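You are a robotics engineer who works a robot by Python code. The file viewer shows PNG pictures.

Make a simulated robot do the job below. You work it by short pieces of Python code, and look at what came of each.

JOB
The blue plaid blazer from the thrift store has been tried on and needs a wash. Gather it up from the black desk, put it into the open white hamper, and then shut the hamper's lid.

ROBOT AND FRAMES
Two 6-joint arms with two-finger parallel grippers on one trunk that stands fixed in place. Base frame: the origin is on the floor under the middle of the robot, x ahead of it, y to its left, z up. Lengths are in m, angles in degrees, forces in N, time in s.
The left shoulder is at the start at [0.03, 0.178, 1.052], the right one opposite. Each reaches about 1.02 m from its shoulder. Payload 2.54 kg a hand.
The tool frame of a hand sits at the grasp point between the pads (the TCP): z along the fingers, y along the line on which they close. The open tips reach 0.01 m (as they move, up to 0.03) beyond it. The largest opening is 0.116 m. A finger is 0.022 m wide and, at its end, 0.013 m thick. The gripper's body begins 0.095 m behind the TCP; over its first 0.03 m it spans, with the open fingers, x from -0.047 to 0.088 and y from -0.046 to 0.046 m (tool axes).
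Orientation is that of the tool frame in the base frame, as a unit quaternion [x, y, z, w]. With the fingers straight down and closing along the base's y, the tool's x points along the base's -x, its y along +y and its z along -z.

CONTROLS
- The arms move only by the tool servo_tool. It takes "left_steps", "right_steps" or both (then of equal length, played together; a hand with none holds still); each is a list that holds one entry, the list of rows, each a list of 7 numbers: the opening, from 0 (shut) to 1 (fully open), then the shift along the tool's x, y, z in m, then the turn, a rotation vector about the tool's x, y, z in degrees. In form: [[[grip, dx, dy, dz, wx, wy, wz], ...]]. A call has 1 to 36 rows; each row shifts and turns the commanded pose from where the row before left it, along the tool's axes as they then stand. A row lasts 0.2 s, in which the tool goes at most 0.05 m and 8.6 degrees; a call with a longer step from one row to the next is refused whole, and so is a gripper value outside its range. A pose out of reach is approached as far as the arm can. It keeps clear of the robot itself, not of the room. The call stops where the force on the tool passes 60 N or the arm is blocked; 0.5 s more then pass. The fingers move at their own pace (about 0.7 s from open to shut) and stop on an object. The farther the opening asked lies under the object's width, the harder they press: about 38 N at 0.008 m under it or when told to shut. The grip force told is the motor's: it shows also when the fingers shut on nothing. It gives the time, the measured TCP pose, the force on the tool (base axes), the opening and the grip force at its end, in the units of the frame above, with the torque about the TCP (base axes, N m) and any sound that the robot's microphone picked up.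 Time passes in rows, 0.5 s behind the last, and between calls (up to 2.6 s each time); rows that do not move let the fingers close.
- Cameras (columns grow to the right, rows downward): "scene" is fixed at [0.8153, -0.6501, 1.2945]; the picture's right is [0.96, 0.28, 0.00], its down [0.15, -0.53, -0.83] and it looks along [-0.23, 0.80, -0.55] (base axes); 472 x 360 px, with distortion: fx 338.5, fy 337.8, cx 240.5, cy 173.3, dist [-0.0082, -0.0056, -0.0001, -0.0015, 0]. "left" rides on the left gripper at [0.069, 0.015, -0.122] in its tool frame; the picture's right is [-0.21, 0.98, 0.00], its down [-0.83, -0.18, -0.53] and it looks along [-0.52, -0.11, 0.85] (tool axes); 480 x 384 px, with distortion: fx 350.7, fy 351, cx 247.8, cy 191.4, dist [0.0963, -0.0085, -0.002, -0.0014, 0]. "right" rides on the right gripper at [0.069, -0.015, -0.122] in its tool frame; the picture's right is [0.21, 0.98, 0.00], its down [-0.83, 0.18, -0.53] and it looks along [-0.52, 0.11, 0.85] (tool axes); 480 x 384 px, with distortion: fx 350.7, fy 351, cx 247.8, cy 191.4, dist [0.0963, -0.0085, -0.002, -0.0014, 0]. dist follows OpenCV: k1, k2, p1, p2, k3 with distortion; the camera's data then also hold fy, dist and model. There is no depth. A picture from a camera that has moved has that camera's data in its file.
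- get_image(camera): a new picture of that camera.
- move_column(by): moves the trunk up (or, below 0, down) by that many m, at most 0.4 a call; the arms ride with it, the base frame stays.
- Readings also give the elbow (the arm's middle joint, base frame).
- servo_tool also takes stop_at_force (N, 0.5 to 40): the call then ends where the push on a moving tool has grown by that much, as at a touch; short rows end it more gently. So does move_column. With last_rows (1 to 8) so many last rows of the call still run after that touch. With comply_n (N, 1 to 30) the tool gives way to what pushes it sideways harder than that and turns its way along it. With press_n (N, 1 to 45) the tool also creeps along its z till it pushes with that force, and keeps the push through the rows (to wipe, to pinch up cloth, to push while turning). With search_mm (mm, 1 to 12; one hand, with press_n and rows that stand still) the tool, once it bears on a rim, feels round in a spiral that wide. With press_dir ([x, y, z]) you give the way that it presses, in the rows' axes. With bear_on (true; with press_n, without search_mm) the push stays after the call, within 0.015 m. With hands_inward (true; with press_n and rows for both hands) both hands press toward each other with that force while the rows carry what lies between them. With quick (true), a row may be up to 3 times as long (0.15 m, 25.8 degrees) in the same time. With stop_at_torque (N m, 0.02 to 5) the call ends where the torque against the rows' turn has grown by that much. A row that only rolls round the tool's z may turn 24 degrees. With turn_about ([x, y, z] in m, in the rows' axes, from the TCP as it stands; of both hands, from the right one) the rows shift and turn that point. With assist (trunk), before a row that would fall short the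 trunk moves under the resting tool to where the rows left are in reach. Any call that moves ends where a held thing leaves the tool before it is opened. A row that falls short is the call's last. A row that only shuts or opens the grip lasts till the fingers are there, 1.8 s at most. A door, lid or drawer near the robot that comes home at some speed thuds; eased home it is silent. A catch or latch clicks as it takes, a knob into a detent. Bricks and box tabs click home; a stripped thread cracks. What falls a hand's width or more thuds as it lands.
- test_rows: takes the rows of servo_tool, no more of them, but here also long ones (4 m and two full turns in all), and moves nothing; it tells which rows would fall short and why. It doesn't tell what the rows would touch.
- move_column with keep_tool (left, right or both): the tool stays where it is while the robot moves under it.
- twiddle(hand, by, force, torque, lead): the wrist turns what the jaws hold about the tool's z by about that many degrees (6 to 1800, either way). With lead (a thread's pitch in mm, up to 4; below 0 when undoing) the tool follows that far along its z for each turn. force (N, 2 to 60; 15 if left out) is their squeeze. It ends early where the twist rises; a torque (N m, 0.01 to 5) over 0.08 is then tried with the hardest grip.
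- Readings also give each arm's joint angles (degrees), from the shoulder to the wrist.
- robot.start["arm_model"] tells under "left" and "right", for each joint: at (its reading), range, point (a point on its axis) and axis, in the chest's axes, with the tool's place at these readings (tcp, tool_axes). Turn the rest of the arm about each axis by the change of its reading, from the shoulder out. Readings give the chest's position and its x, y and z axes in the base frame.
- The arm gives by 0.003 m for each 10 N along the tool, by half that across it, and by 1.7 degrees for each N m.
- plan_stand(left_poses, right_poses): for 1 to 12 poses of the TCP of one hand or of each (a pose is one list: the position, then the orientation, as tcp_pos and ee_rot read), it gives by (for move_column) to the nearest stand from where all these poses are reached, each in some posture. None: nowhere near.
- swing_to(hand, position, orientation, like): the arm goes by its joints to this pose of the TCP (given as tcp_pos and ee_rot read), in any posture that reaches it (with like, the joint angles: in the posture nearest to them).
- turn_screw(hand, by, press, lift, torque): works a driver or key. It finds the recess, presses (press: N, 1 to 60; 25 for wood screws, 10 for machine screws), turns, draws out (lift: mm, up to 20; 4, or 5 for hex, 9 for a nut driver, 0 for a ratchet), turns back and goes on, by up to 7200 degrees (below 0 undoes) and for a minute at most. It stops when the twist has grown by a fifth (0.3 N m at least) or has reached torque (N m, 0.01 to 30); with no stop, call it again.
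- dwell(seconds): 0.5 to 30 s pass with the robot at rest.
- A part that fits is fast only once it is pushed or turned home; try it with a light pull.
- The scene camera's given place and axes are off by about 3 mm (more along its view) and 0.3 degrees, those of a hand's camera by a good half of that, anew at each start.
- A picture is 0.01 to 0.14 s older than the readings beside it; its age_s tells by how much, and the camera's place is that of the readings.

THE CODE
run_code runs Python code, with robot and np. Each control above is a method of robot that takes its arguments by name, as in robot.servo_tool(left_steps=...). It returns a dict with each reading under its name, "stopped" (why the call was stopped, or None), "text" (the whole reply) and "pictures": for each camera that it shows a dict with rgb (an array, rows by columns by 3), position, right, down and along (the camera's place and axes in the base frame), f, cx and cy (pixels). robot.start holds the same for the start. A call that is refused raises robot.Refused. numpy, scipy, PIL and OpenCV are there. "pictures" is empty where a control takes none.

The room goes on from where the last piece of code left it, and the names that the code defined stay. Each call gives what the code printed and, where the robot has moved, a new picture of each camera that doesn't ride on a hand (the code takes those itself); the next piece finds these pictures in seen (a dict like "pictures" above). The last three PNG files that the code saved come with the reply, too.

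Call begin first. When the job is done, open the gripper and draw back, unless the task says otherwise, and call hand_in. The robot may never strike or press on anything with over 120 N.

Request:
begin()

```text
The code runs in /workdir/runs/start0.
time: 0.0
left_tcp_pos: [0.386, 0.3682, 0.9927]
left_ee_rot: [0.0, 1.0, 0.0, 0.0]
left_force: [0.1, -0.7, -0.1]
left_wrist_torque: [-0.01, 0.04, 0.02]
left_width: 0.1158
left_grasp_force: 0.1
left_joint angles: [28.1, 3.1, 0.0, 120.5, 0.0, 89.9, -28.1]
left_elbow: [0.0491, 0.1869, 1.4047]
right_tcp_pos: [0.5884, -0.0923, 1.0096]
right_ee_rot: [0.0, 1.0, 0.0, -0.001]
right_force: [-0.1, -0.4, -0.2]
right_wrist_torque: [0.01, 0.01, 0.0]
right_width: 0.1159
right_grasp_force: 0.1
right_joint angles: [-8.7, 26.0, 0.0, 109.9, 0.0, 89.9, 8.7]
right_elbow: [0.1828, -0.1542, 1.369]
trunk travel left (down, up): [-0.1, 0.44]
chest position: [0.0023, 0.0005, 1.0503]
chest axes: [[1.0, 0.0, -0.0025], [0.0, 1.0, -0.0007], [0.0025, 0.0007, 1.0]]
at 0 s; pictures: scene
```

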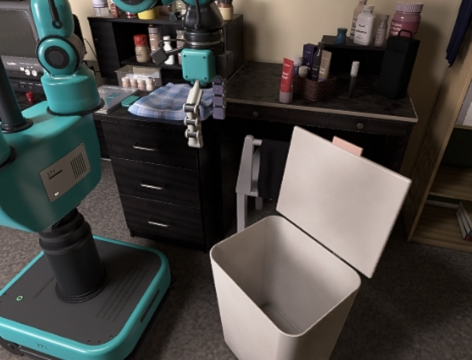

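```python
from PIL import Image
import cv2
print(robot.start.keys())
print(robot.start['text'])
print(robot.start['arm_model'])
def save(p,name,s=2):
    im=Image.fromarray(p['rgb']); im=im.resize((im.width*s,im.height*s),Image.LANCZOS); im.save(name)
P={}
for c in ['scene','left','right']:
    r=robot.get_image(camera=c); p=r['pictures'][c]; P[c]=p
    print({k:v for k,v in p.items() if k!='rgb'})
    save(p,c+'.png',3 if c=='scene' else 2)
```

```text
dict_keys(['stopped', 'text', 'time', 'left_tcp_pos', 'left_ee_rot', 'left_force', 'left_wrist_torque', 'left_width', 'left_grasp_force', 'left_joint angles', 'left_elbow', 'right_tcp_pos', 'right_ee_rot', 'right_force', 'right_wrist_torque', 'right_width', 'right_grasp_force', 'right_joint angles', 'right_elbow', 'trunk travel left (down, up)', 'chest position', 'chest axes', 'pictures', 'arm_model'])
time: 0.0
left_tcp_pos: [0.386, 0.3682, 0.9927]
left_ee_rot: [0.0, 1.0, 0.0, 0.0]
left_force: [0.1, -0.7, -0.1]
left_wrist_torque: [-0.01, 0.04, 0.02]
left_width: 0.1158
left_grasp_force: 0.1
left_joint angles: [28.1, 3.1, 0.0, 120.5, 0.0, 89.9, -28.1]
left_elbow: [0.0491, 0.1869, 1.4047]
right_tcp_pos: [0.5884, -0.0923, 1.0096]
right_ee_rot: [0.0, 1.0, 0.0, -0.001]
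right_force: [-0.1, -0.4, -0.2]
right_wrist_torque: [0.01, 0.01, 0.0]
right_width: 0.1159
right_grasp_force: 0.1
right_joint angles: [-8.7, 26.0, 0.0, 109.9, 0.0, 89.9, 8.7]
right_elbow: [0.1828, -0.1542, 1.369]
trunk travel left (down, up): [-0.1, 0.44]
chest position: [0.0023, 0.0005, 1.0503]
chest axes: [[1.0, 0.0, -0.0025], [0.0, 1.0, -0.0007], [0.0025, 0.0007, 1.0]]
{'left': {'at': [28.13, 3.06, 0.0, 120.48, -0.01, 89.88, -28.12], 'range': [[-129.0, 129.0], [-52.0, 84.0], [0.0, 0.0], [28.0, 167.0], [-164.0, 164.0], [-115.0, 115.0], [-172.0, 172.0]], 'point': [[0.0278, 0.1775, -0.1622], [0.0273, 0.1774, 0.0015], [0.0321, 0.18, 0.1075], [0.0431, 0.1861, 0.3547], [0.2916, 0.3188, 0.1898], [0.3798, 0.366, 0.1901], [0.3801, 0.3661, 0.1251]], 'axis': [[-0.0025, -0.0007, 1.0], [0.0, 0.0, 0.0], [0.0, 0.0, 0.0], [0.0, 0.0, 0.0], [-0.8819, -0.4715, -0.0025], [-0.4715, 0.8819, -0.0004], [-0.0043, -0.0018, 1.0]], 'slides': [False, False, False, False, False, False, False], 'tcp': [0.3808, 0.3664, -0.0549], 'tool_axes': [[-1.0, -0.0003, -0.0043], [-0.0003, 1.0, 0.0018], [0.0043, 0.0018, -1.0]]}, 'right': {'at': [-8.7, 25.99, 0.0, 109.92, -0.01, 89.91, 8.69], 'range': [[-129.0, 129.0], [-52.0, 84.0], [0.0, 0.0], [28.0, 167.0], [-164.0, 164.0], [-115.0, 115.0], [-172.0, 172.0]], 'point': [[0.0278, -0.1787, -0.1625], [0.0273, -0.1789, 0.0013], [0.0731, -0.1719, 0.0967], [0.1797, -0.1556, 0.3195], [0.4833, -0.1092, 0.2091], [0.5822, -0.094, 0.2094], [0.5824, -0.094, 0.1444]], 'axis': [[0.0025, 0.0007, -1.0], [0.0, 0.0, 0.0], [0.0, 0.0, 0.0], [0.0, 0.0, 0.0], [0.9885, 0.1512, 0.0026], [-0.1512, 0.9885, 0.0], [0.0041, 0.0007, -1.0]], 'slides': [False, False, False, False, False, False, False], 'tcp': [0.5832, -0.0939, -0.0356], 'tool_axes': [[-1.0, -0.0001, -0.0041], [-0.0001, 1.0, 0.0007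], [0.0041, 0.0007, -1.0]]}}
{'position': array([ 0.8153, -0.6501,  1.2945]), 'right': array([0.9604, 0.2787, 0.    ]), 'down': array([ 0.154 , -0.5305, -0.8336]), 'along': array([-0.2324,  0.8005, -0.5524]), 'f': 338.5, 'cx': 240.5, 'cy': 173.3, 'fy': 337.8, 'dist': array([-0.0082, -0.0056, -0.0001, -0.0015,  0.    ]), 'model': 'radial', 'age_s': 0.068}
{'position': array([0.3177, 0.3832, 1.115 ]), 'right': array([ 2.141e-01,  9.769e-01, -2.000e-04]), 'down': array([ 0.8271, -0.1812,  0.5321]), 'along': array([ 0.5198, -0.114 , -0.8467]), 'f': 350.7, 'cx': 247.8, 'cy': 191.4, 'fy': 351.0, 'dist': array([ 0.0963, -0.0085, -0.002 , -0.0014,  0.    ]), 'model': 'radial', 'age_s': 0.027}
{'position': array([ 0.5189, -0.1083,  1.1326]), 'right': array([-0.2136,  0.977 , -0.0015]), 'down': array([0.8259, 0.1813, 0.5338]), 'along': array([ 0.5218,  0.1127, -0.8456]), 'f': 350.7, 'cx': 247.8, 'cy': 191.4, 'fy': 351.0, 'dist': array([ 0.0963, -0.0085, -0.002 , -0.0014,  0.    ]), 'model': 'radial', 'age_s': 0.037}
at 0 s; pictures: scene.png, left.png, right.png
```

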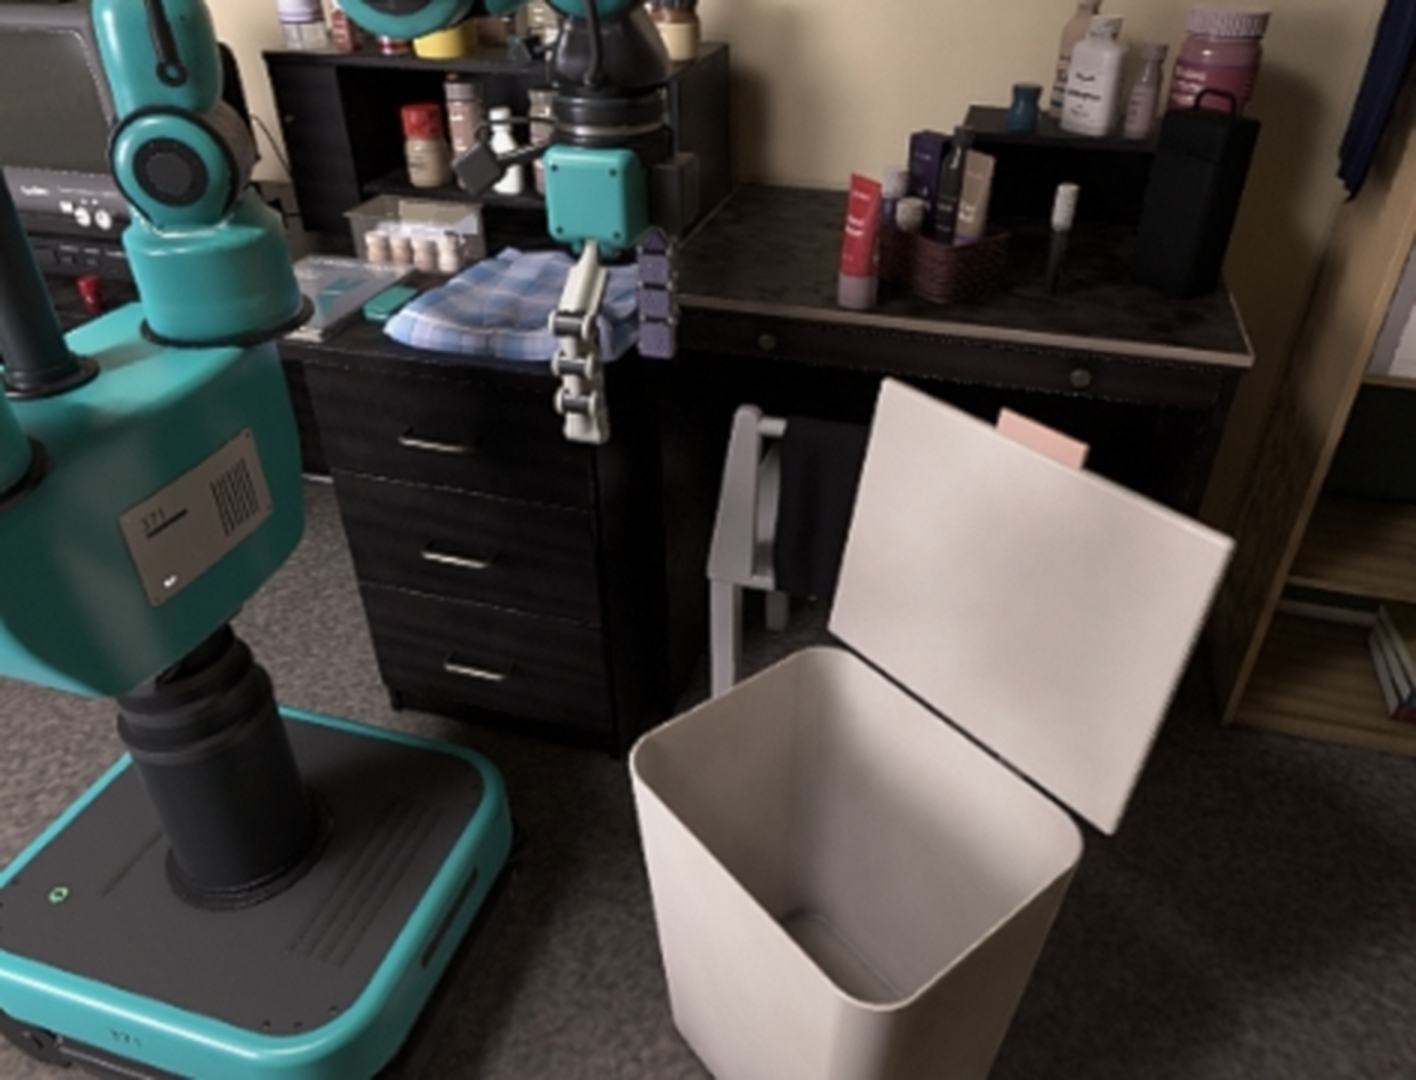

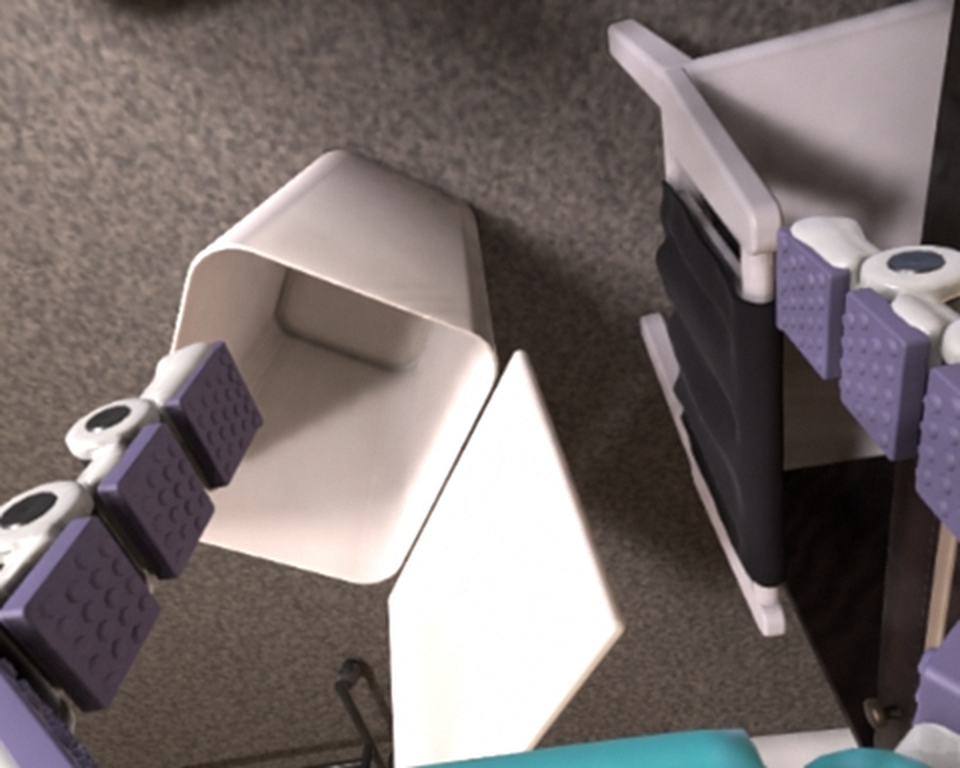

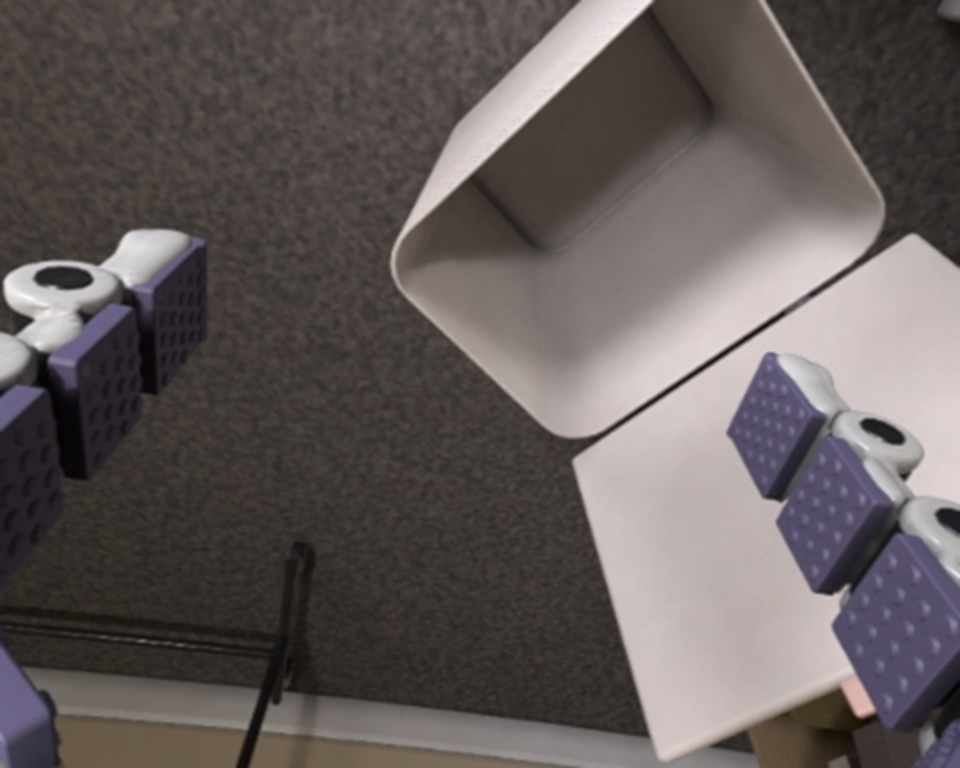

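```python
from scipy.spatial.transform import Rotation as Rot
def ray(p,u,v,s=1):
    u=(u+0.5)/s-0.5; v=(v+0.5)/s-0.5
    K=np.array([[p['f'],0,p['cx']],[0,p['fy'],p['cy']],[0,0,1.]])
    x,y=cv2.undistortPoints(np.array([[[u,v]]],float),K,np.array(p['dist'],float))[0,0]
    d=x*np.array(p['right'])+y*np.array(p['down'])+np.array(p['along'])
    return np.array(p['position'],float),d/np.linalg.norm(d)
def tri(*rays):
    A=np.zeros((3,3));b=np.zeros(3)
    for o,d in rays:
        M=np.eye(3)-np.outer(d,d);A+=M;b+=M@o
    X=np.linalg.solve(A,b)
    return X.round(4),[round(float(np.linalg.norm(np.cross(X-o,d))),4) for o,d in rays]
def onz(r,z):
    o,d=r; return (o+d*(z-o[2])/d[2]).round(4)
def proj(p,X,s=1):
    X=np.atleast_2d(X)-np.array(p['position'])
    c=np.stack([X@np.array(p['right']),X@np.array(p['down']),X@np.array(p['along'])],1)
    K=np.array([[p['f'],0,p['cx']],[0,p['fy'],p['cy']],[0,0,1.]])
    uv,_=cv2.projectPoints(c,np.zeros(3),np.zeros(3),K,np.array(p['dist'],float))
    return (uv[:,0]+0.5)*s-0.5
S,L,R=P['scene'],P['left'],P['right']
P0=dict(P)
print('lid bottom +y',tri(ray(S,828,630,3),ray(R,915,234,2),ray(L,521,350,2)))
print('lid bottom -y',tri(ray(S,1112,835,3),ray(R,573,461,2),ray(L,389,600,2)))
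print('lid top +y',tri(ray(S,885,378,3),ray(L,623,628,2)))
print('lid top -y',tri(ray(S,1233,542,3),ray(R,665,762,2)))
print('tab',tri(ray(S,1088,447,3),ray(R,862,717,2)))
for z in [0.5,0.55,0.6]:
    print(z,[onz(ray(S,*q,3),z) for q in [(632,760),(820,648),(1081,840),(880,1006)]])
for z in [0.72,0.75,0.78]:
    print(z,[onz(ray(S,*q,3),z) for q in [(385,330),(510,250),(640,265),(620,355),(1250,362),(680,297)]])
```

```text
lid bottom +y (array([0.6721, 0.3298, 0.4805]), [0.0039, 0.0033, 0.0021])
lid bottom -y (array([1.0015, 0.09  , 0.4852]), [0.0013, 0.0026, 0.0016])
lid top +y (array([0.7041, 0.3816, 0.8087]), [0.002, 0.002])
lid top -y (array([1.0327, 0.1396, 0.8112]), [0.0005, 0.0005])
tab (array([0.9121, 0.2322, 0.8337]), [0.0005, 0.0005])
0.5 [array([0.5167, 0.0398, 0.5   ]), array([0.6692, 0.2698, 0.5   ]), array([0.968 , 0.0625, 0.5   ]), array([ 0.8081, -0.1587,  0.5   ])]
0.55 [array([ 0.5355, -0.0037,  0.55  ]), array([0.6784, 0.2119, 0.55  ]), array([0.9583, 0.0177, 0.55  ]), array([ 0.8085, -0.1896,  0.55  ])]
0.6 [array([ 0.5543, -0.0471,  0.6   ]), array([0.6876, 0.154 , 0.6   ]), array([ 0.9487, -0.0272,  0.6   ]), array([ 0.809 , -0.2205,  0.6   ])]
0.72 [array([-0.0283,  0.5239,  0.72  ]), array([-0.0119,  0.8913,  0.72  ]), array([0.2284, 0.8824, 0.72  ]), array([0.3257, 0.5367, 0.72  ]), array([1.1494, 0.7544, 0.72  ]), array([0.3369, 0.7637, 0.72  ])]
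0.75 [array([0.0158, 0.4626, 0.75  ]), array([0.0313, 0.8108, 0.75  ]), array([0.259 , 0.8024, 0.75  ]), array([0.3512, 0.4747, 0.75  ]), array([1.1319, 0.6811, 0.75  ]), array([0.3619, 0.6899, 0.75  ])]
0.78 [array([0.0598, 0.4013, 0.78  ]), array([0.0745, 0.7303, 0.78  ]), array([0.2897, 0.7223, 0.78  ]), array([0.3768, 0.4127, 0.78  ]), array([1.1145, 0.6078, 0.78  ]), array([0.3869, 0.6161, 0.78  ])]
at 0 s; pictures: none, as the robot has not moved
```

```python
ST={'r':robot.start}
def upd(r):
    ST['r']=r; return r
def pose(h):
    r=ST['r']; return np.array(r[h+'_tcp_pos'],float),Rot.from_quat(r[h+'_ee_rot'])
def down(yaw=0,pitch=0):
    # yaw: direction (deg from base x) of tool -x ; pitch: fingers lean toward that direction
    return Rot.from_euler('z',yaw,degrees=True)*Rot.from_euler('y',-pitch,degrees=True)*Rot.from_quat([0,1,0,0])
def mkrows(p0,R0,way,grip,step=0.04,astep=7.0):
    rows=[]
    for p1,R1 in way:
        p1=np.array(p1,float)
        rv=(R0.inv()*R1).as_rotvec()
        n=max(1,int(np.ceil(max(np.linalg.norm(p1-p0)/step,np.degrees(np.linalg.norm(rv))/astep))))
        for i in range(n):
            Ri=R0*Rot.from_rotvec(rv*i/n)
            d=Ri.inv().apply((p1-p0)/n)
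            rows.append([float(grip)]+[float(x) for x in d]+[float(x) for x in np.degrees(rv/n)])
        p0,R0=p1,R1
    return rows
def show(r,h):
    print('t',r.get('time'),'stopped',r['stopped'],{k[len(h)+1:]:r[k] for k in r if k.startswith(h+'_')}, [ (k,r[k]) for k in r if 'sound' in k or 'heard' in k])
G={'left':1.0,'right':1.0}
def go(h,way,grip=None,step=0.04,astep=7.0,test=False,**kw):
    if grip is not None and not test: G[h]=grip
    p0,R0=pose(h)
    rows=mkrows(p0,R0,way,G[h],step,astep)
    if test:
        rows=mkrows(p0,R0,way,G[h],0.049,8.5)
        t=robot.test_rows(**{h+'_steps':[rows[:36]]}); print(len(rows),t['text']); return t
    for i in range(0,len(rows),36):
        r=upd(robot.servo_tool(**{h+'_steps':[rows[i:i+36]]},**kw))
        if r['stopped']: break
    show(r,h); return r
def snap(c,name=None,s=2):
    r=robot.get_image(camera=c); p=r['pictures'][c]; P[c]=p; save(p,(name or c)+'.png',s); return p
t=go('left',[([0.24,0.45,1.05],down(90))],test=True)
```

```text
11 every row is in reach
at 0 s; pictures: scene
```

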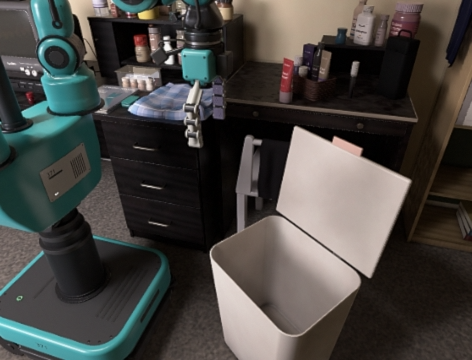

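```python
r=go('left',[([0.24,0.45,1.05],down(90))])
print(r['text'])
L1=snap('left'); S1=snap('scene',s=3)
```

```text
t 4.0 stopped None {'tcp_pos': [0.2388, 0.4491, 1.0502], 'ee_rot': [-0.707, 0.707, 0.002, 0.002], 'force': [0.6, 0.1, 0.7], 'wrist_torque': [0.01, 0.01, 0.01], 'width': 0.1158, 'grasp_force': 0.0, 'joint angles': [52.6, -11.8, 0.0, 107.8, 0.0, 89.6, 37.5], 'elbow': [-0.0152, 0.123, 1.3997]} []
time: 4.0
left_tcp_pos: [0.2388, 0.4491, 1.0502]
left_ee_rot: [-0.707, 0.707, 0.002, 0.002]
left_force: [0.6, 0.1, 0.7]
left_wrist_torque: [0.01, 0.01, 0.01]
left_width: 0.1158
left_grasp_force: 0.0
left_joint angles: [52.6, -11.8, 0.0, 107.8, 0.0, 89.6, 37.5]
left_elbow: [-0.0152, 0.123, 1.3997]
right_tcp_pos: [0.5887, -0.0925, 1.0096]
right_ee_rot: [0.0, 1.0, -0.001, -0.001]
right_force: [-0.6, -0.7, -0.3]
right_wrist_torque: [-0.01, 0.0, 0.01]
right_width: 0.1159
right_grasp_force: 0.0
right_joint angles: [-8.7, 26.2, 0.0, 109.9, 0.0, 90.0, 8.7]
right_elbow: [0.1847, -0.1538, 1.3663]
left joints allow a turn about the tool's z of: [210.0, -130.0]
trunk travel left (down, up): [-0.1, 0.44]
chest position: [0.0018, 0.0005, 1.0503]
chest axes: [[1.0, 0.0, -0.0021], [0.0, 1.0, -0.0007], [0.0021, 0.0007, 1.0]]
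at 4 s; pictures: scene, left.png, scene.png
```

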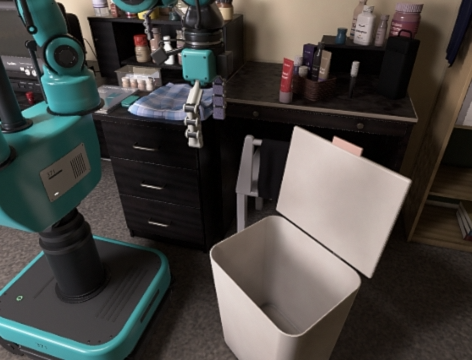

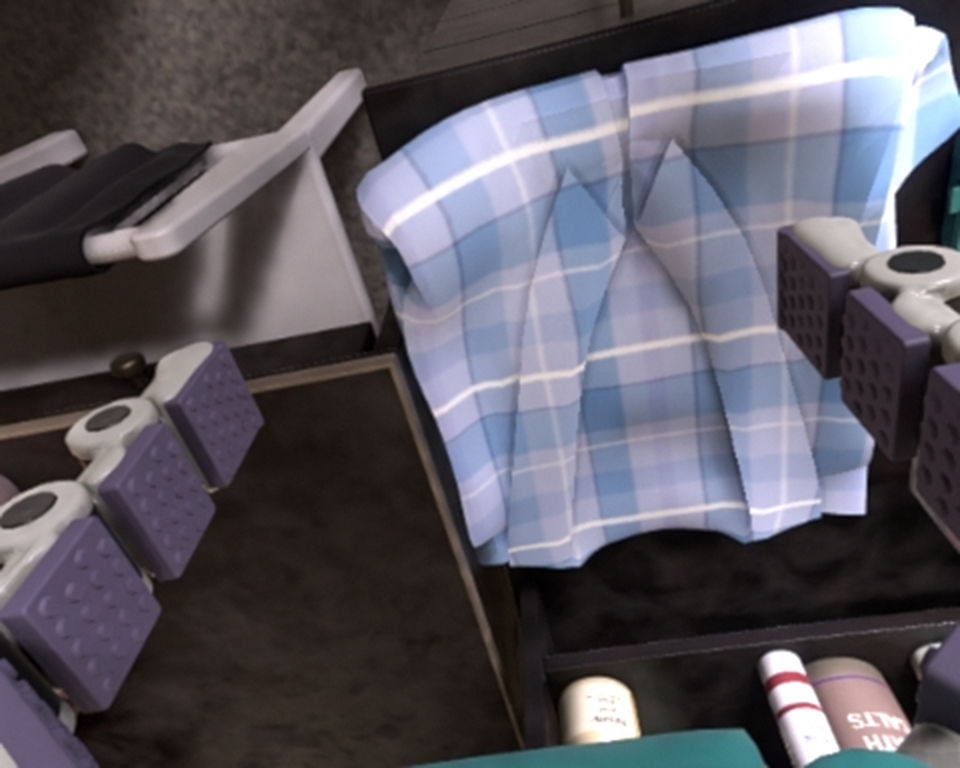

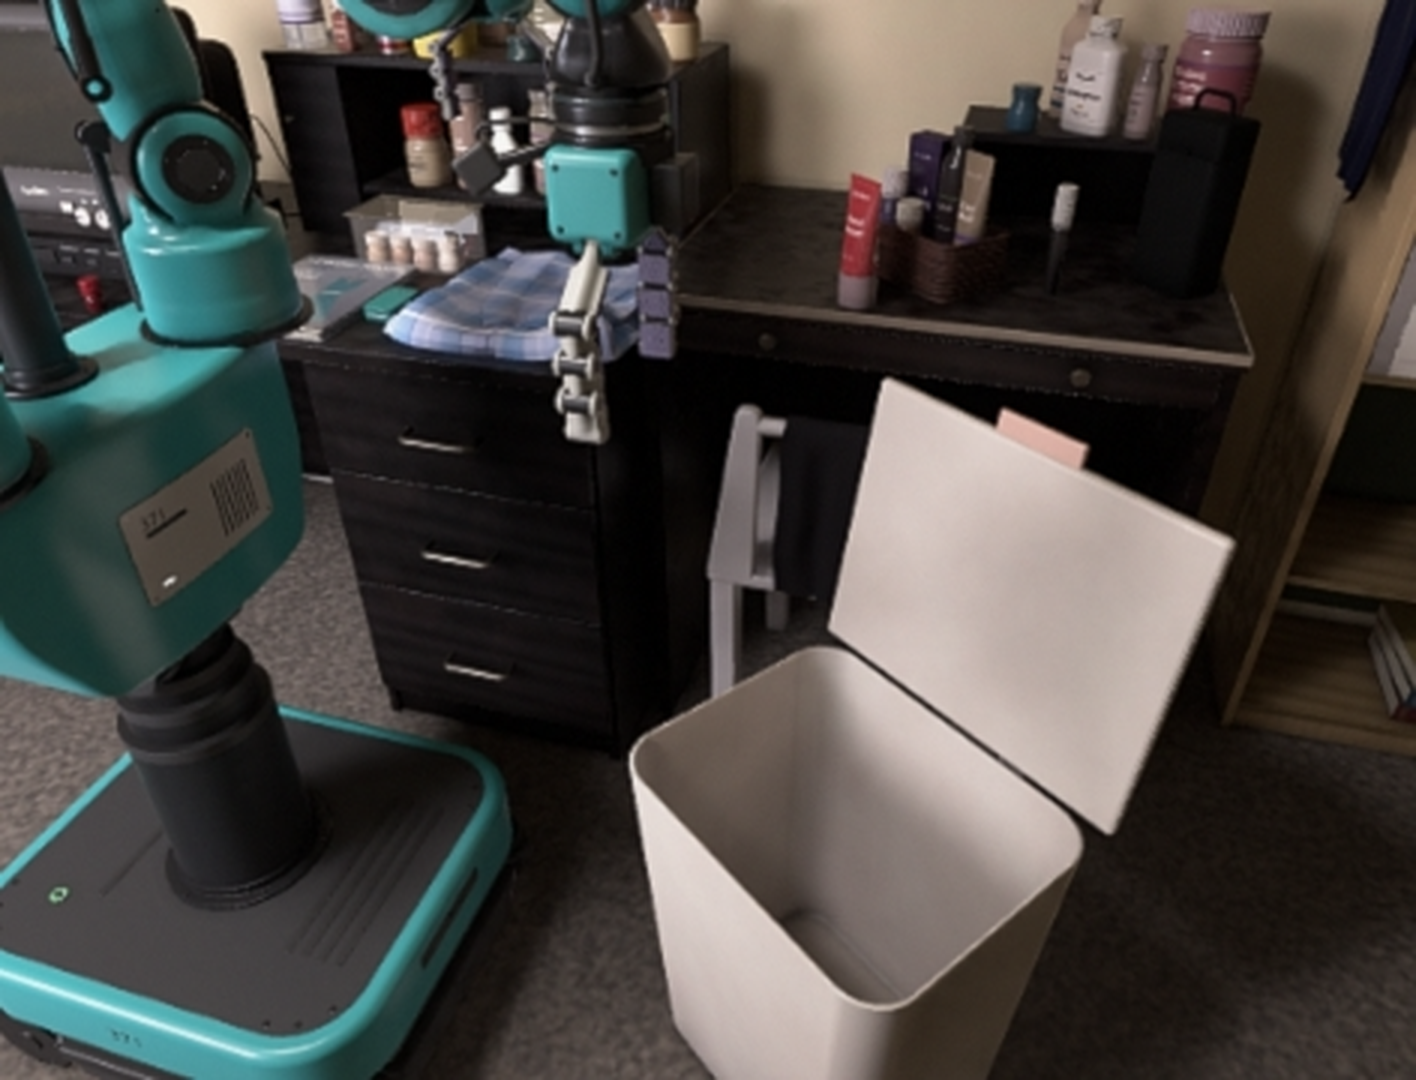

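```python
r=go('right',[([0.40,-0.27,1.03],down(20))])
r=go('left',[([0.12,0.47,1.05],down(90))])
L2=snap('left'); S2=snap('scene',s=3); R2=snap('right')
```

```text
t 6.1 stopped None {'tcp_pos': [0.3992, -0.2717, 1.0292], 'ee_rot': [-0.174, 0.985, 0.001, -0.001], 'force': [0.3, -0.9, -0.7], 'wrist_torque': [0.02, 0.01, 0.0], 'width': 0.1159, 'grasp_force': 0.1, 'joint angles': [14.2, -3.4, 0.0, 113.2, 0.1, 89.9, -34.3], 'elbow': [0.0113, -0.1731, 1.4053]} []
t 7.6 stopped None {'tcp_pos': [0.1217, 0.4687, 1.0505], 'ee_rot': [0.707, -0.707, 0.002, 0.0], 'force': [1.3, 0.3, -0.5], 'wrist_torque': [-0.03, -0.02, 0.0], 'width': 0.1158, 'grasp_force': 0.1, 'joint angles': [73.1, -17.9, 0.0, 106.3, 0.3, 90.2, 16.9], 'elbow': [-0.0012, 0.0753, 1.3879]} []
at 8 s; pictures: scene, left.png, scene.png, right.png
```

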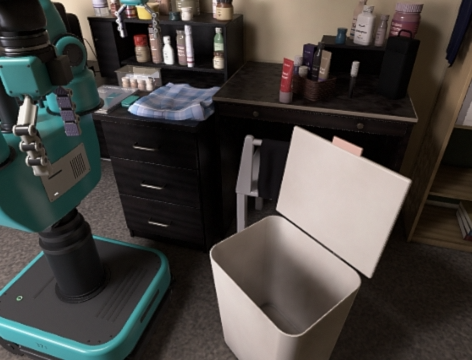

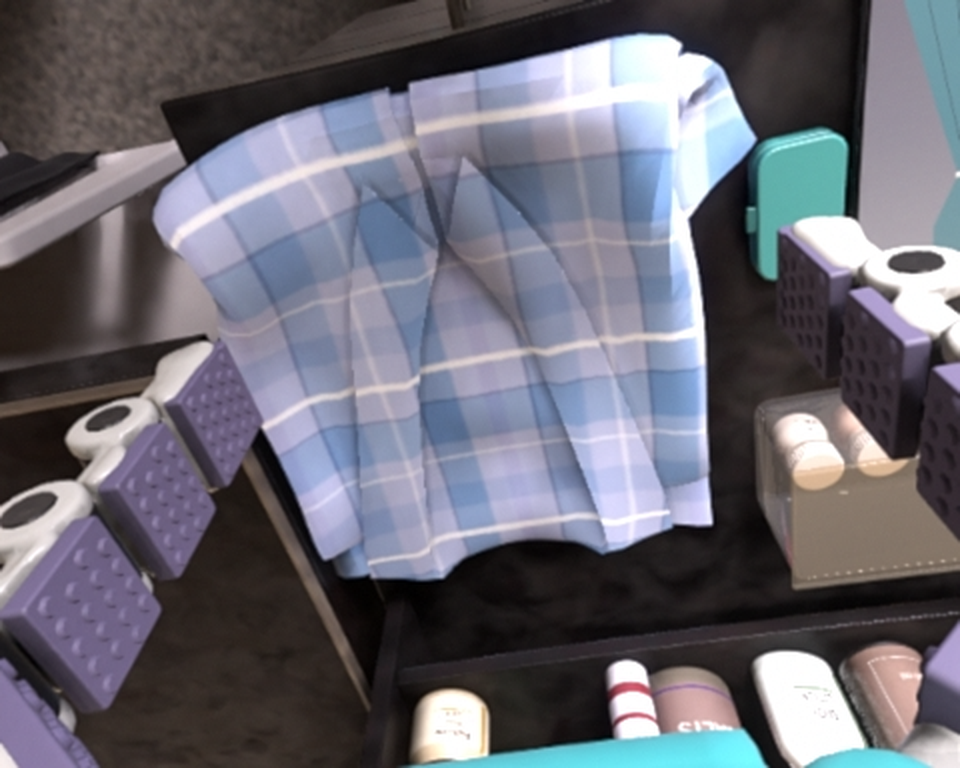

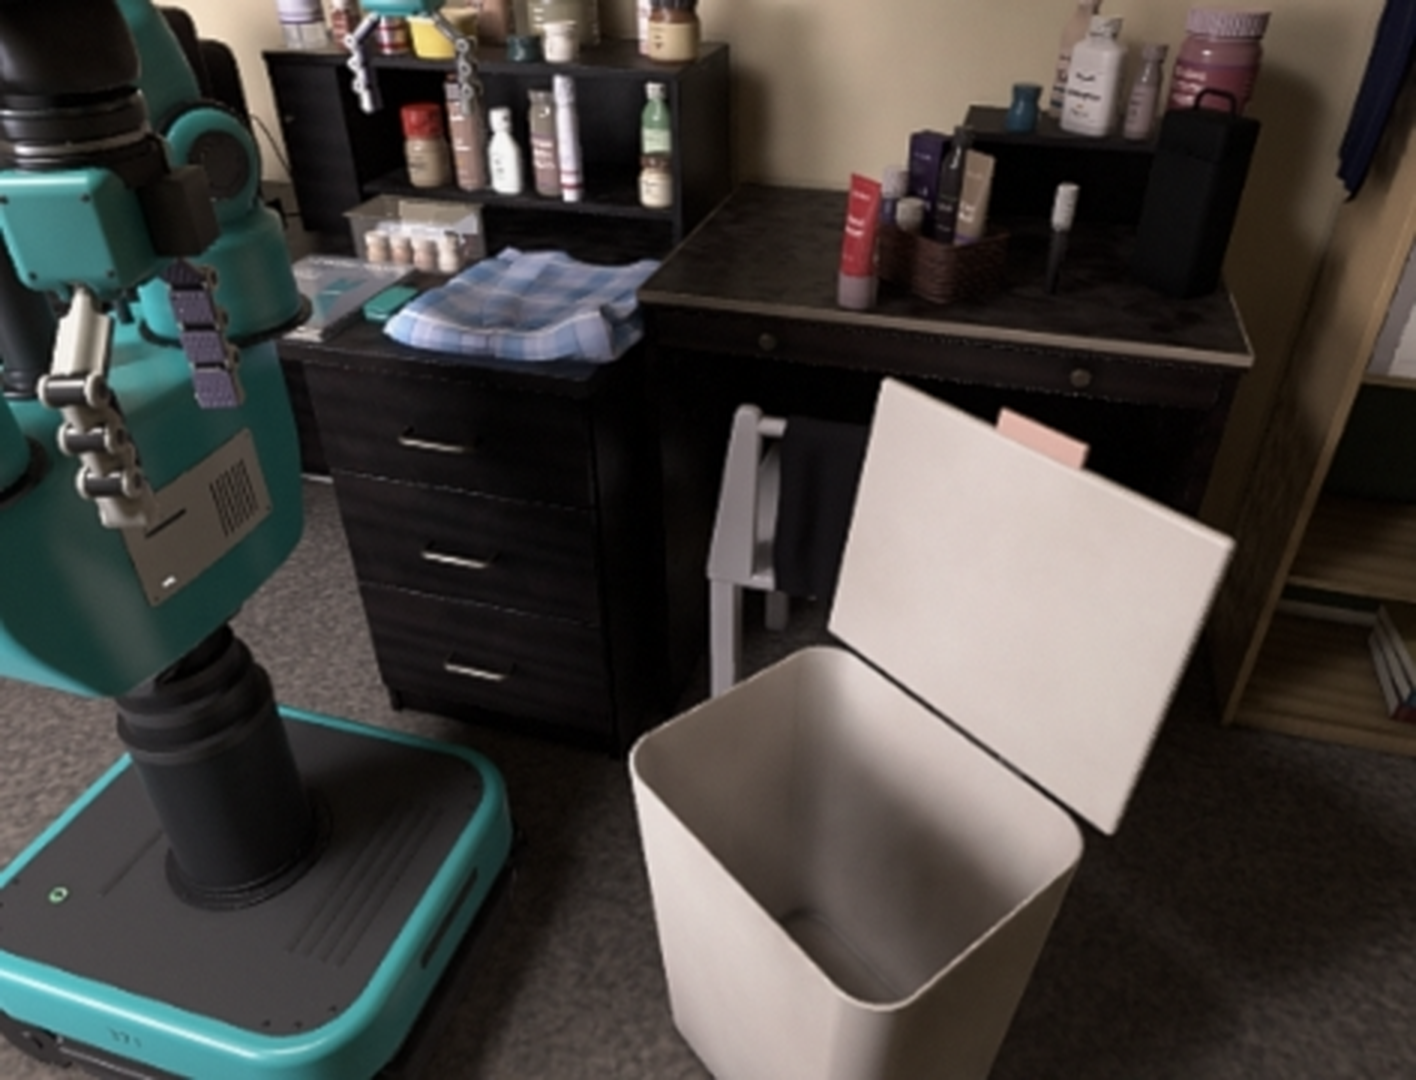

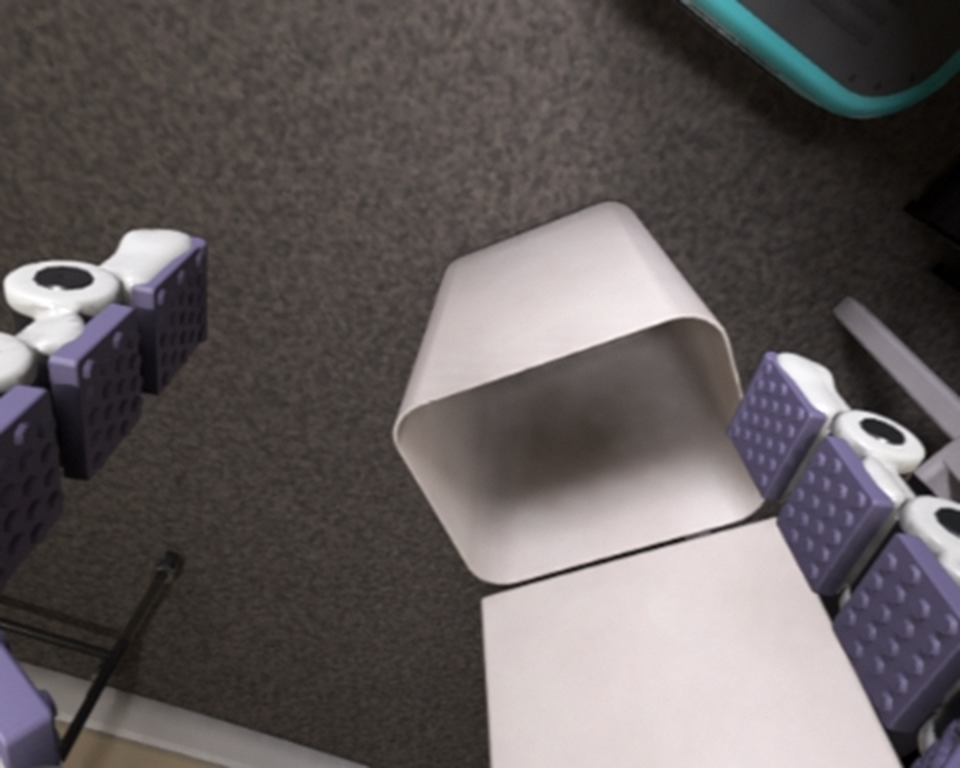

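```python
pairs={'lapelL':((568,170),(366,186)),'lapelR':((673,139),(465,157)),'V':((630,230),(443,243)),'hemR':((623,63),(409,83)),'hemL':((598,71),(388,89)),
'deskcorner':((363,90),(161,103)),'shoulderR':((866,513),(711,525)),'collarR':((750,541),(607,553)),'collarL':((510,565),(371,577)),'stripeL':((587,358),(421,370)),'stripeR':((705,339),(527,351)),
'shelf':((546,657),(400,668)),'side':((386,232),(175,247)),'rightcorner':((912,15),(680,42))}
for k,(a,b) in pairs.items(): print(k,tri(ray(L1,*a,2),ray(L2,*b,2)))
print('desk2 corner',tri(ray(L1,394,356,2),ray(S2,638,294,3)))
print('desk corner',tri(ray(L1,363,90,2),ray(L2,161,103,2),ray(S2,590,385,3)))
print('hutch top', onz(ray(S2,683,65,3),1.0),onz(ray(S2,683,65,3),1.05))
for z in (0.68,0.70):
  print(z,[onz(ray(L2,*q,2),z) for q in [(755,135),(750,215),(765,275),(848,140),(757,410),(680,40),(155,215),(340,575),(711,525)]])
for z in (0.47,0.48):
  print(z,[onz(ray(R2,*q,2),z) for q in [(398,420),(485,580),(765,508),(712,320)]])
  print(z,[onz(ray(S2,*q,3),z) for q in [(632,760),(820,648),(1081,840),(880,1006)]])
```

```text
lapelL (array([0.2089, 0.5022, 0.7589]), [0.0004, 0.0004])
lapelR (array([0.1482, 0.4988, 0.7577]), [0.0005, 0.0005])
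V (array([0.176 , 0.5508, 0.7454]), [0.0011, 0.0011])
hemR (array([0.1702, 0.4561, 0.747 ]), [0.0003, 0.0003])
hemL (array([0.1835, 0.4576, 0.742 ]), [0.0005, 0.0005])
deskcorner (array([0.3182, 0.4412, 0.7266]), [0.0004, 0.0004])
shoulderR (array([0.0254, 0.8204, 0.754 ]), [0.0001, 0.0001])
collarR (array([0.1102, 0.8447, 0.7441]), [0.0002, 0.0002])
collarL (array([0.3104, 0.8242, 0.7503]), [0.0003, 0.0003])
stripeL (array([0.2159, 0.6395, 0.743 ]), [0.0007, 0.0007])
stripeR (array([0.1376, 0.6313, 0.7599]), [0.0011, 0.0011])
shelf (array([0.2918, 0.8731, 0.8063]), [0.0008, 0.0008])
side (array([0.316 , 0.5052, 0.7912]), [0.0002, 0.0002])
rightcorner (array([0.0213, 0.4698, 0.7438]), [0.0007, 0.0007])
desk2 corner (array([0.3366, 0.5849, 0.7899]), [0.0009, 0.0009])
desk corner (array([0.3208, 0.442 , 0.7188]), [0.0011, 0.0011, 0.0003])
hutch top [0.2506 1.0639 1.    ] [0.3465 0.7729 1.05  ]
0.68 [array([-0.036,  0.546,  0.68 ]), array([-0.0321,  0.6004,  0.68  ]), array([-0.042 ,  0.6493,  0.68  ]), array([-0.0947,  0.5636,  0.68  ]), array([-0.0338,  0.7717,  0.68  ]), array([0.0086, 0.4784, 0.68  ]), array([0.3796, 0.5119, 0.68  ]), array([0.3731, 0.8849, 0.68  ]), array([0.0112, 0.8949, 0.68  ])]
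0.7 [array([-0.0303,  0.5401,  0.7   ]), array([-0.0265,  0.5922,  0.7   ]), array([-0.036 ,  0.6391,  0.7   ]), array([-0.0866,  0.557 ,  0.7   ]), array([-0.0281,  0.7566,  0.7   ]), array([0.0125, 0.4752, 0.7   ]), array([0.3685, 0.5074, 0.7   ]), array([0.3622, 0.8652, 0.7   ]), array([0.015 , 0.8748, 0.7   ])]
0.47 [array([ 0.8083, -0.1473,  0.47  ]), array([0.9824, 0.0835, 0.47  ]), array([0.6768, 0.3135, 0.47  ]), array([0.5093, 0.0764, 0.47  ])]
0.47 [array([0.5054, 0.0658, 0.47  ]), array([0.6637, 0.3045, 0.47  ]), array([0.9737, 0.0894, 0.47  ]), array([ 0.8078, -0.1401,  0.47  ])]
0.48 [array([ 0.8014, -0.1497,  0.48  ]), array([0.973 , 0.0777, 0.48  ]), array([0.6719, 0.3043, 0.48  ]), array([0.5068, 0.0708, 0.48  ])]
0.48 [array([0.5092, 0.0571, 0.48  ]), array([0.6656, 0.293 , 0.48  ]), array([0.9718, 0.0805, 0.48  ]), array([ 0.8079, -0.1463,  0.48  ])]
at 8 s; pictures: none, as the robot has not moved
```

```python
r=go('left',[([0.175,0.60,0.97],down(90)),([0.175,0.65,0.84],down(90))],step=0.03)
L3=snap('left'); S3=snap('scene',s=3)
im=Image.fromarray(S3['rgb']).crop((100,40,260,150)).resize((1280,880),Image.BICUBIC); im.save('scene.png')
```

```text
t 10.4 stopped None {'tcp_pos': [0.1713, 0.6507, 0.8398], 'ee_rot': [0.708, -0.707, -0.001, 0.002], 'force': [-0.1, -0.4, 0.2], 'wrist_torque': [-0.02, 0.01, 0.02], 'width': 0.1158, 'grasp_force': 0.0, 'joint angles': [73.3, 33.6, 0.0, 143.0, -0.2, 90.1, 16.6], 'elbow': [0.0876, 0.3643, 1.3456]} []
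at 10 s; pictures: scene, left.png, scene.png
```

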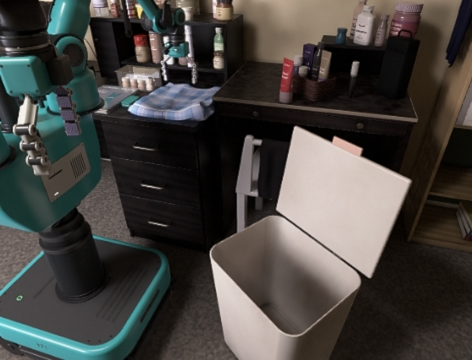

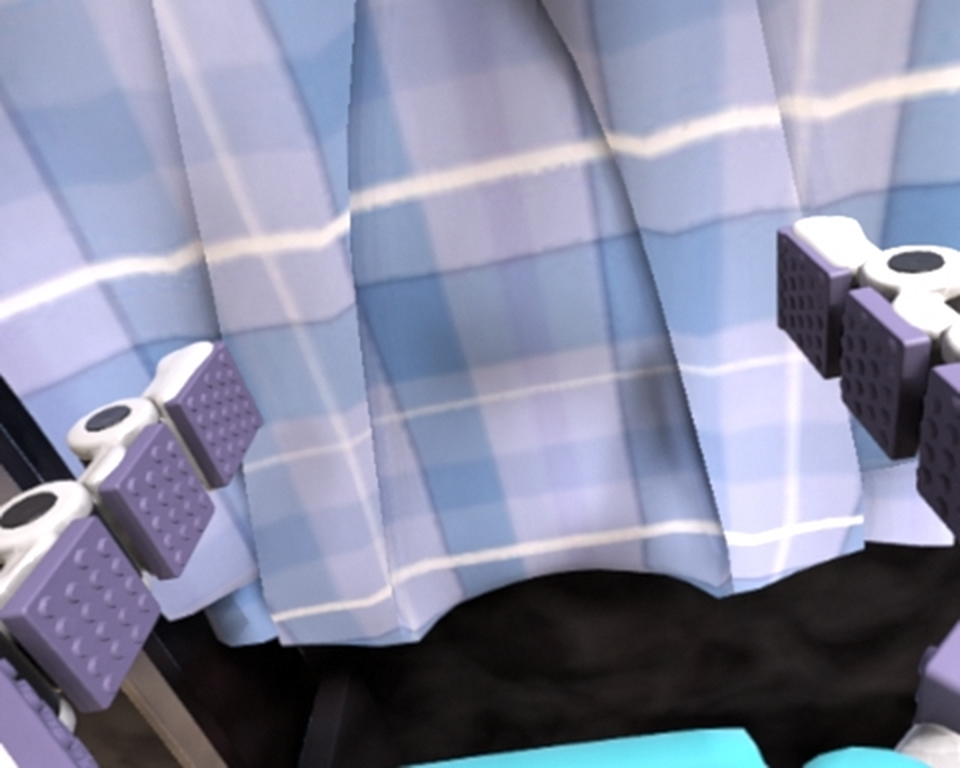

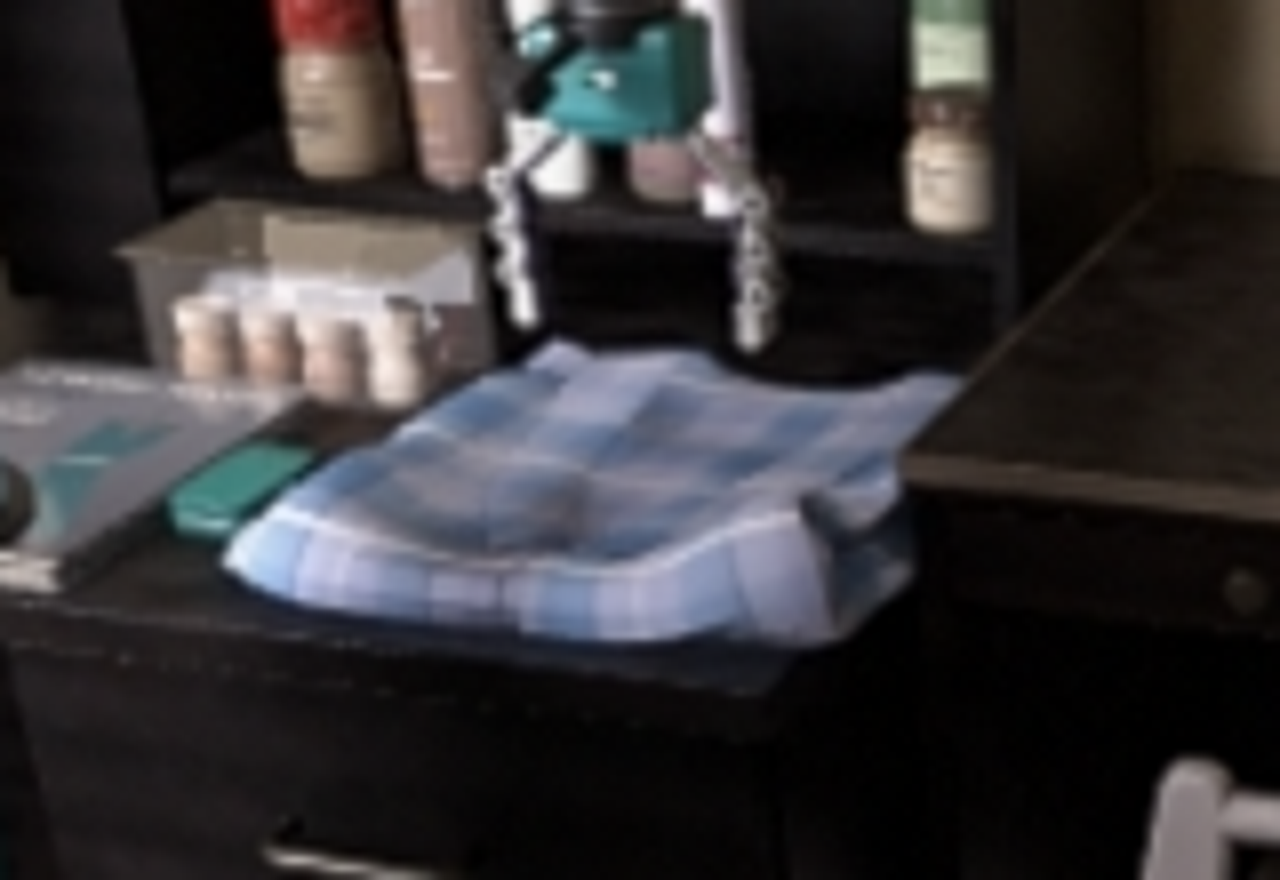

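```python
r=go('left',[([0.175,0.645,0.79],down(90))],step=0.02)
r=go('left',[([0.175,0.645,0.715],down(90))],step=0.004,stop_at_force=6)
print(r['text'])
L4=snap('left'); S4=snap('scene',s=3)
im=Image.fromarray(S4['rgb']).crop((100,40,260,150)).resize((1280,880),Image.BICUBIC); im.save('scene.png')
```

```text
t 11.5 stopped None {'tcp_pos': [0.1757, 0.6446, 0.7901], 'ee_rot': [-0.707, 0.707, 0.001, 0.001], 'force': [-1.0, 0.1, -0.1], 'wrist_torque': [0.01, 0.0, -0.01], 'width': 0.1158, 'grasp_force': 0.0, 'joint angles': [72.9, 40.2, 0.0, 150.9, 0.1, 89.8, 17.1], 'elbow': [0.0956, 0.3956, 1.3256]} []
t 14.4 stopped stopped in row 12 (left hand): the force on the tool changed by as much as was asked; the commanded pose now lies on the row's line, as far along as the tool got {'tcp_pos': [0.1763, 0.6446, 0.754], 'ee_rot': [-0.707, 0.707, 0.001, 0.0], 'force': [0.0, 0.1, 4.4], 'wrist_torque': [-0.04, 0.03, 0.04], 'width': 0.1158, 'grasp_force': 0.4, 'joint angles': [72.6, 45.7, 0.0, 155.6, 0.1, 90.0, 17.4], 'elbow': [0.1076, 0.4202, 1.3001]} []
time: 14.4
left_tcp_pos: [0.1763, 0.6446, 0.754]
left_ee_rot: [-0.707, 0.707, 0.001, 0.0]
left_force: [0.0, 0.1, 4.4]
left_wrist_torque: [-0.04, 0.03, 0.04]
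left_width: 0.1158
left_grasp_force: 0.4
left_joint angles: [72.6, 45.7, 0.0, 155.6, 0.1, 90.0, 17.4]
left_elbow: [0.1076, 0.4202, 1.3001]
right_tcp_pos: [0.399, -0.2694, 1.0304]
right_ee_rot: [-0.174, 0.985, 0.001, -0.001]
right_force: [-0.4, -0.6, 0.7]
right_wrist_torque: [-0.02, -0.03, 0.02]
right_width: 0.1159
right_grasp_force: 0.1
right_joint angles: [14.2, -3.4, 0.0, 113.0, 0.1, 89.9, -34.3]
right_elbow: [0.0113, -0.1731, 1.4053]
left joints allow a turn about the tool's z of: [190.0, -150.0]
trunk travel left (down, up): [-0.1, 0.44]
chest position: [0.0019, 0.0008, 1.0511]
chest axes: [[1.0, 0.0, -0.0015], [0.0, 1.0, -0.001], [0.0015, 0.001, 1.0]]
stopped in row 12 (left hand): the force on the tool changed by as much as was asked; the commanded pose now lies on the row's line, as far along as the tool got
at 14 s; pictures: scene, left.png, scene.png
```

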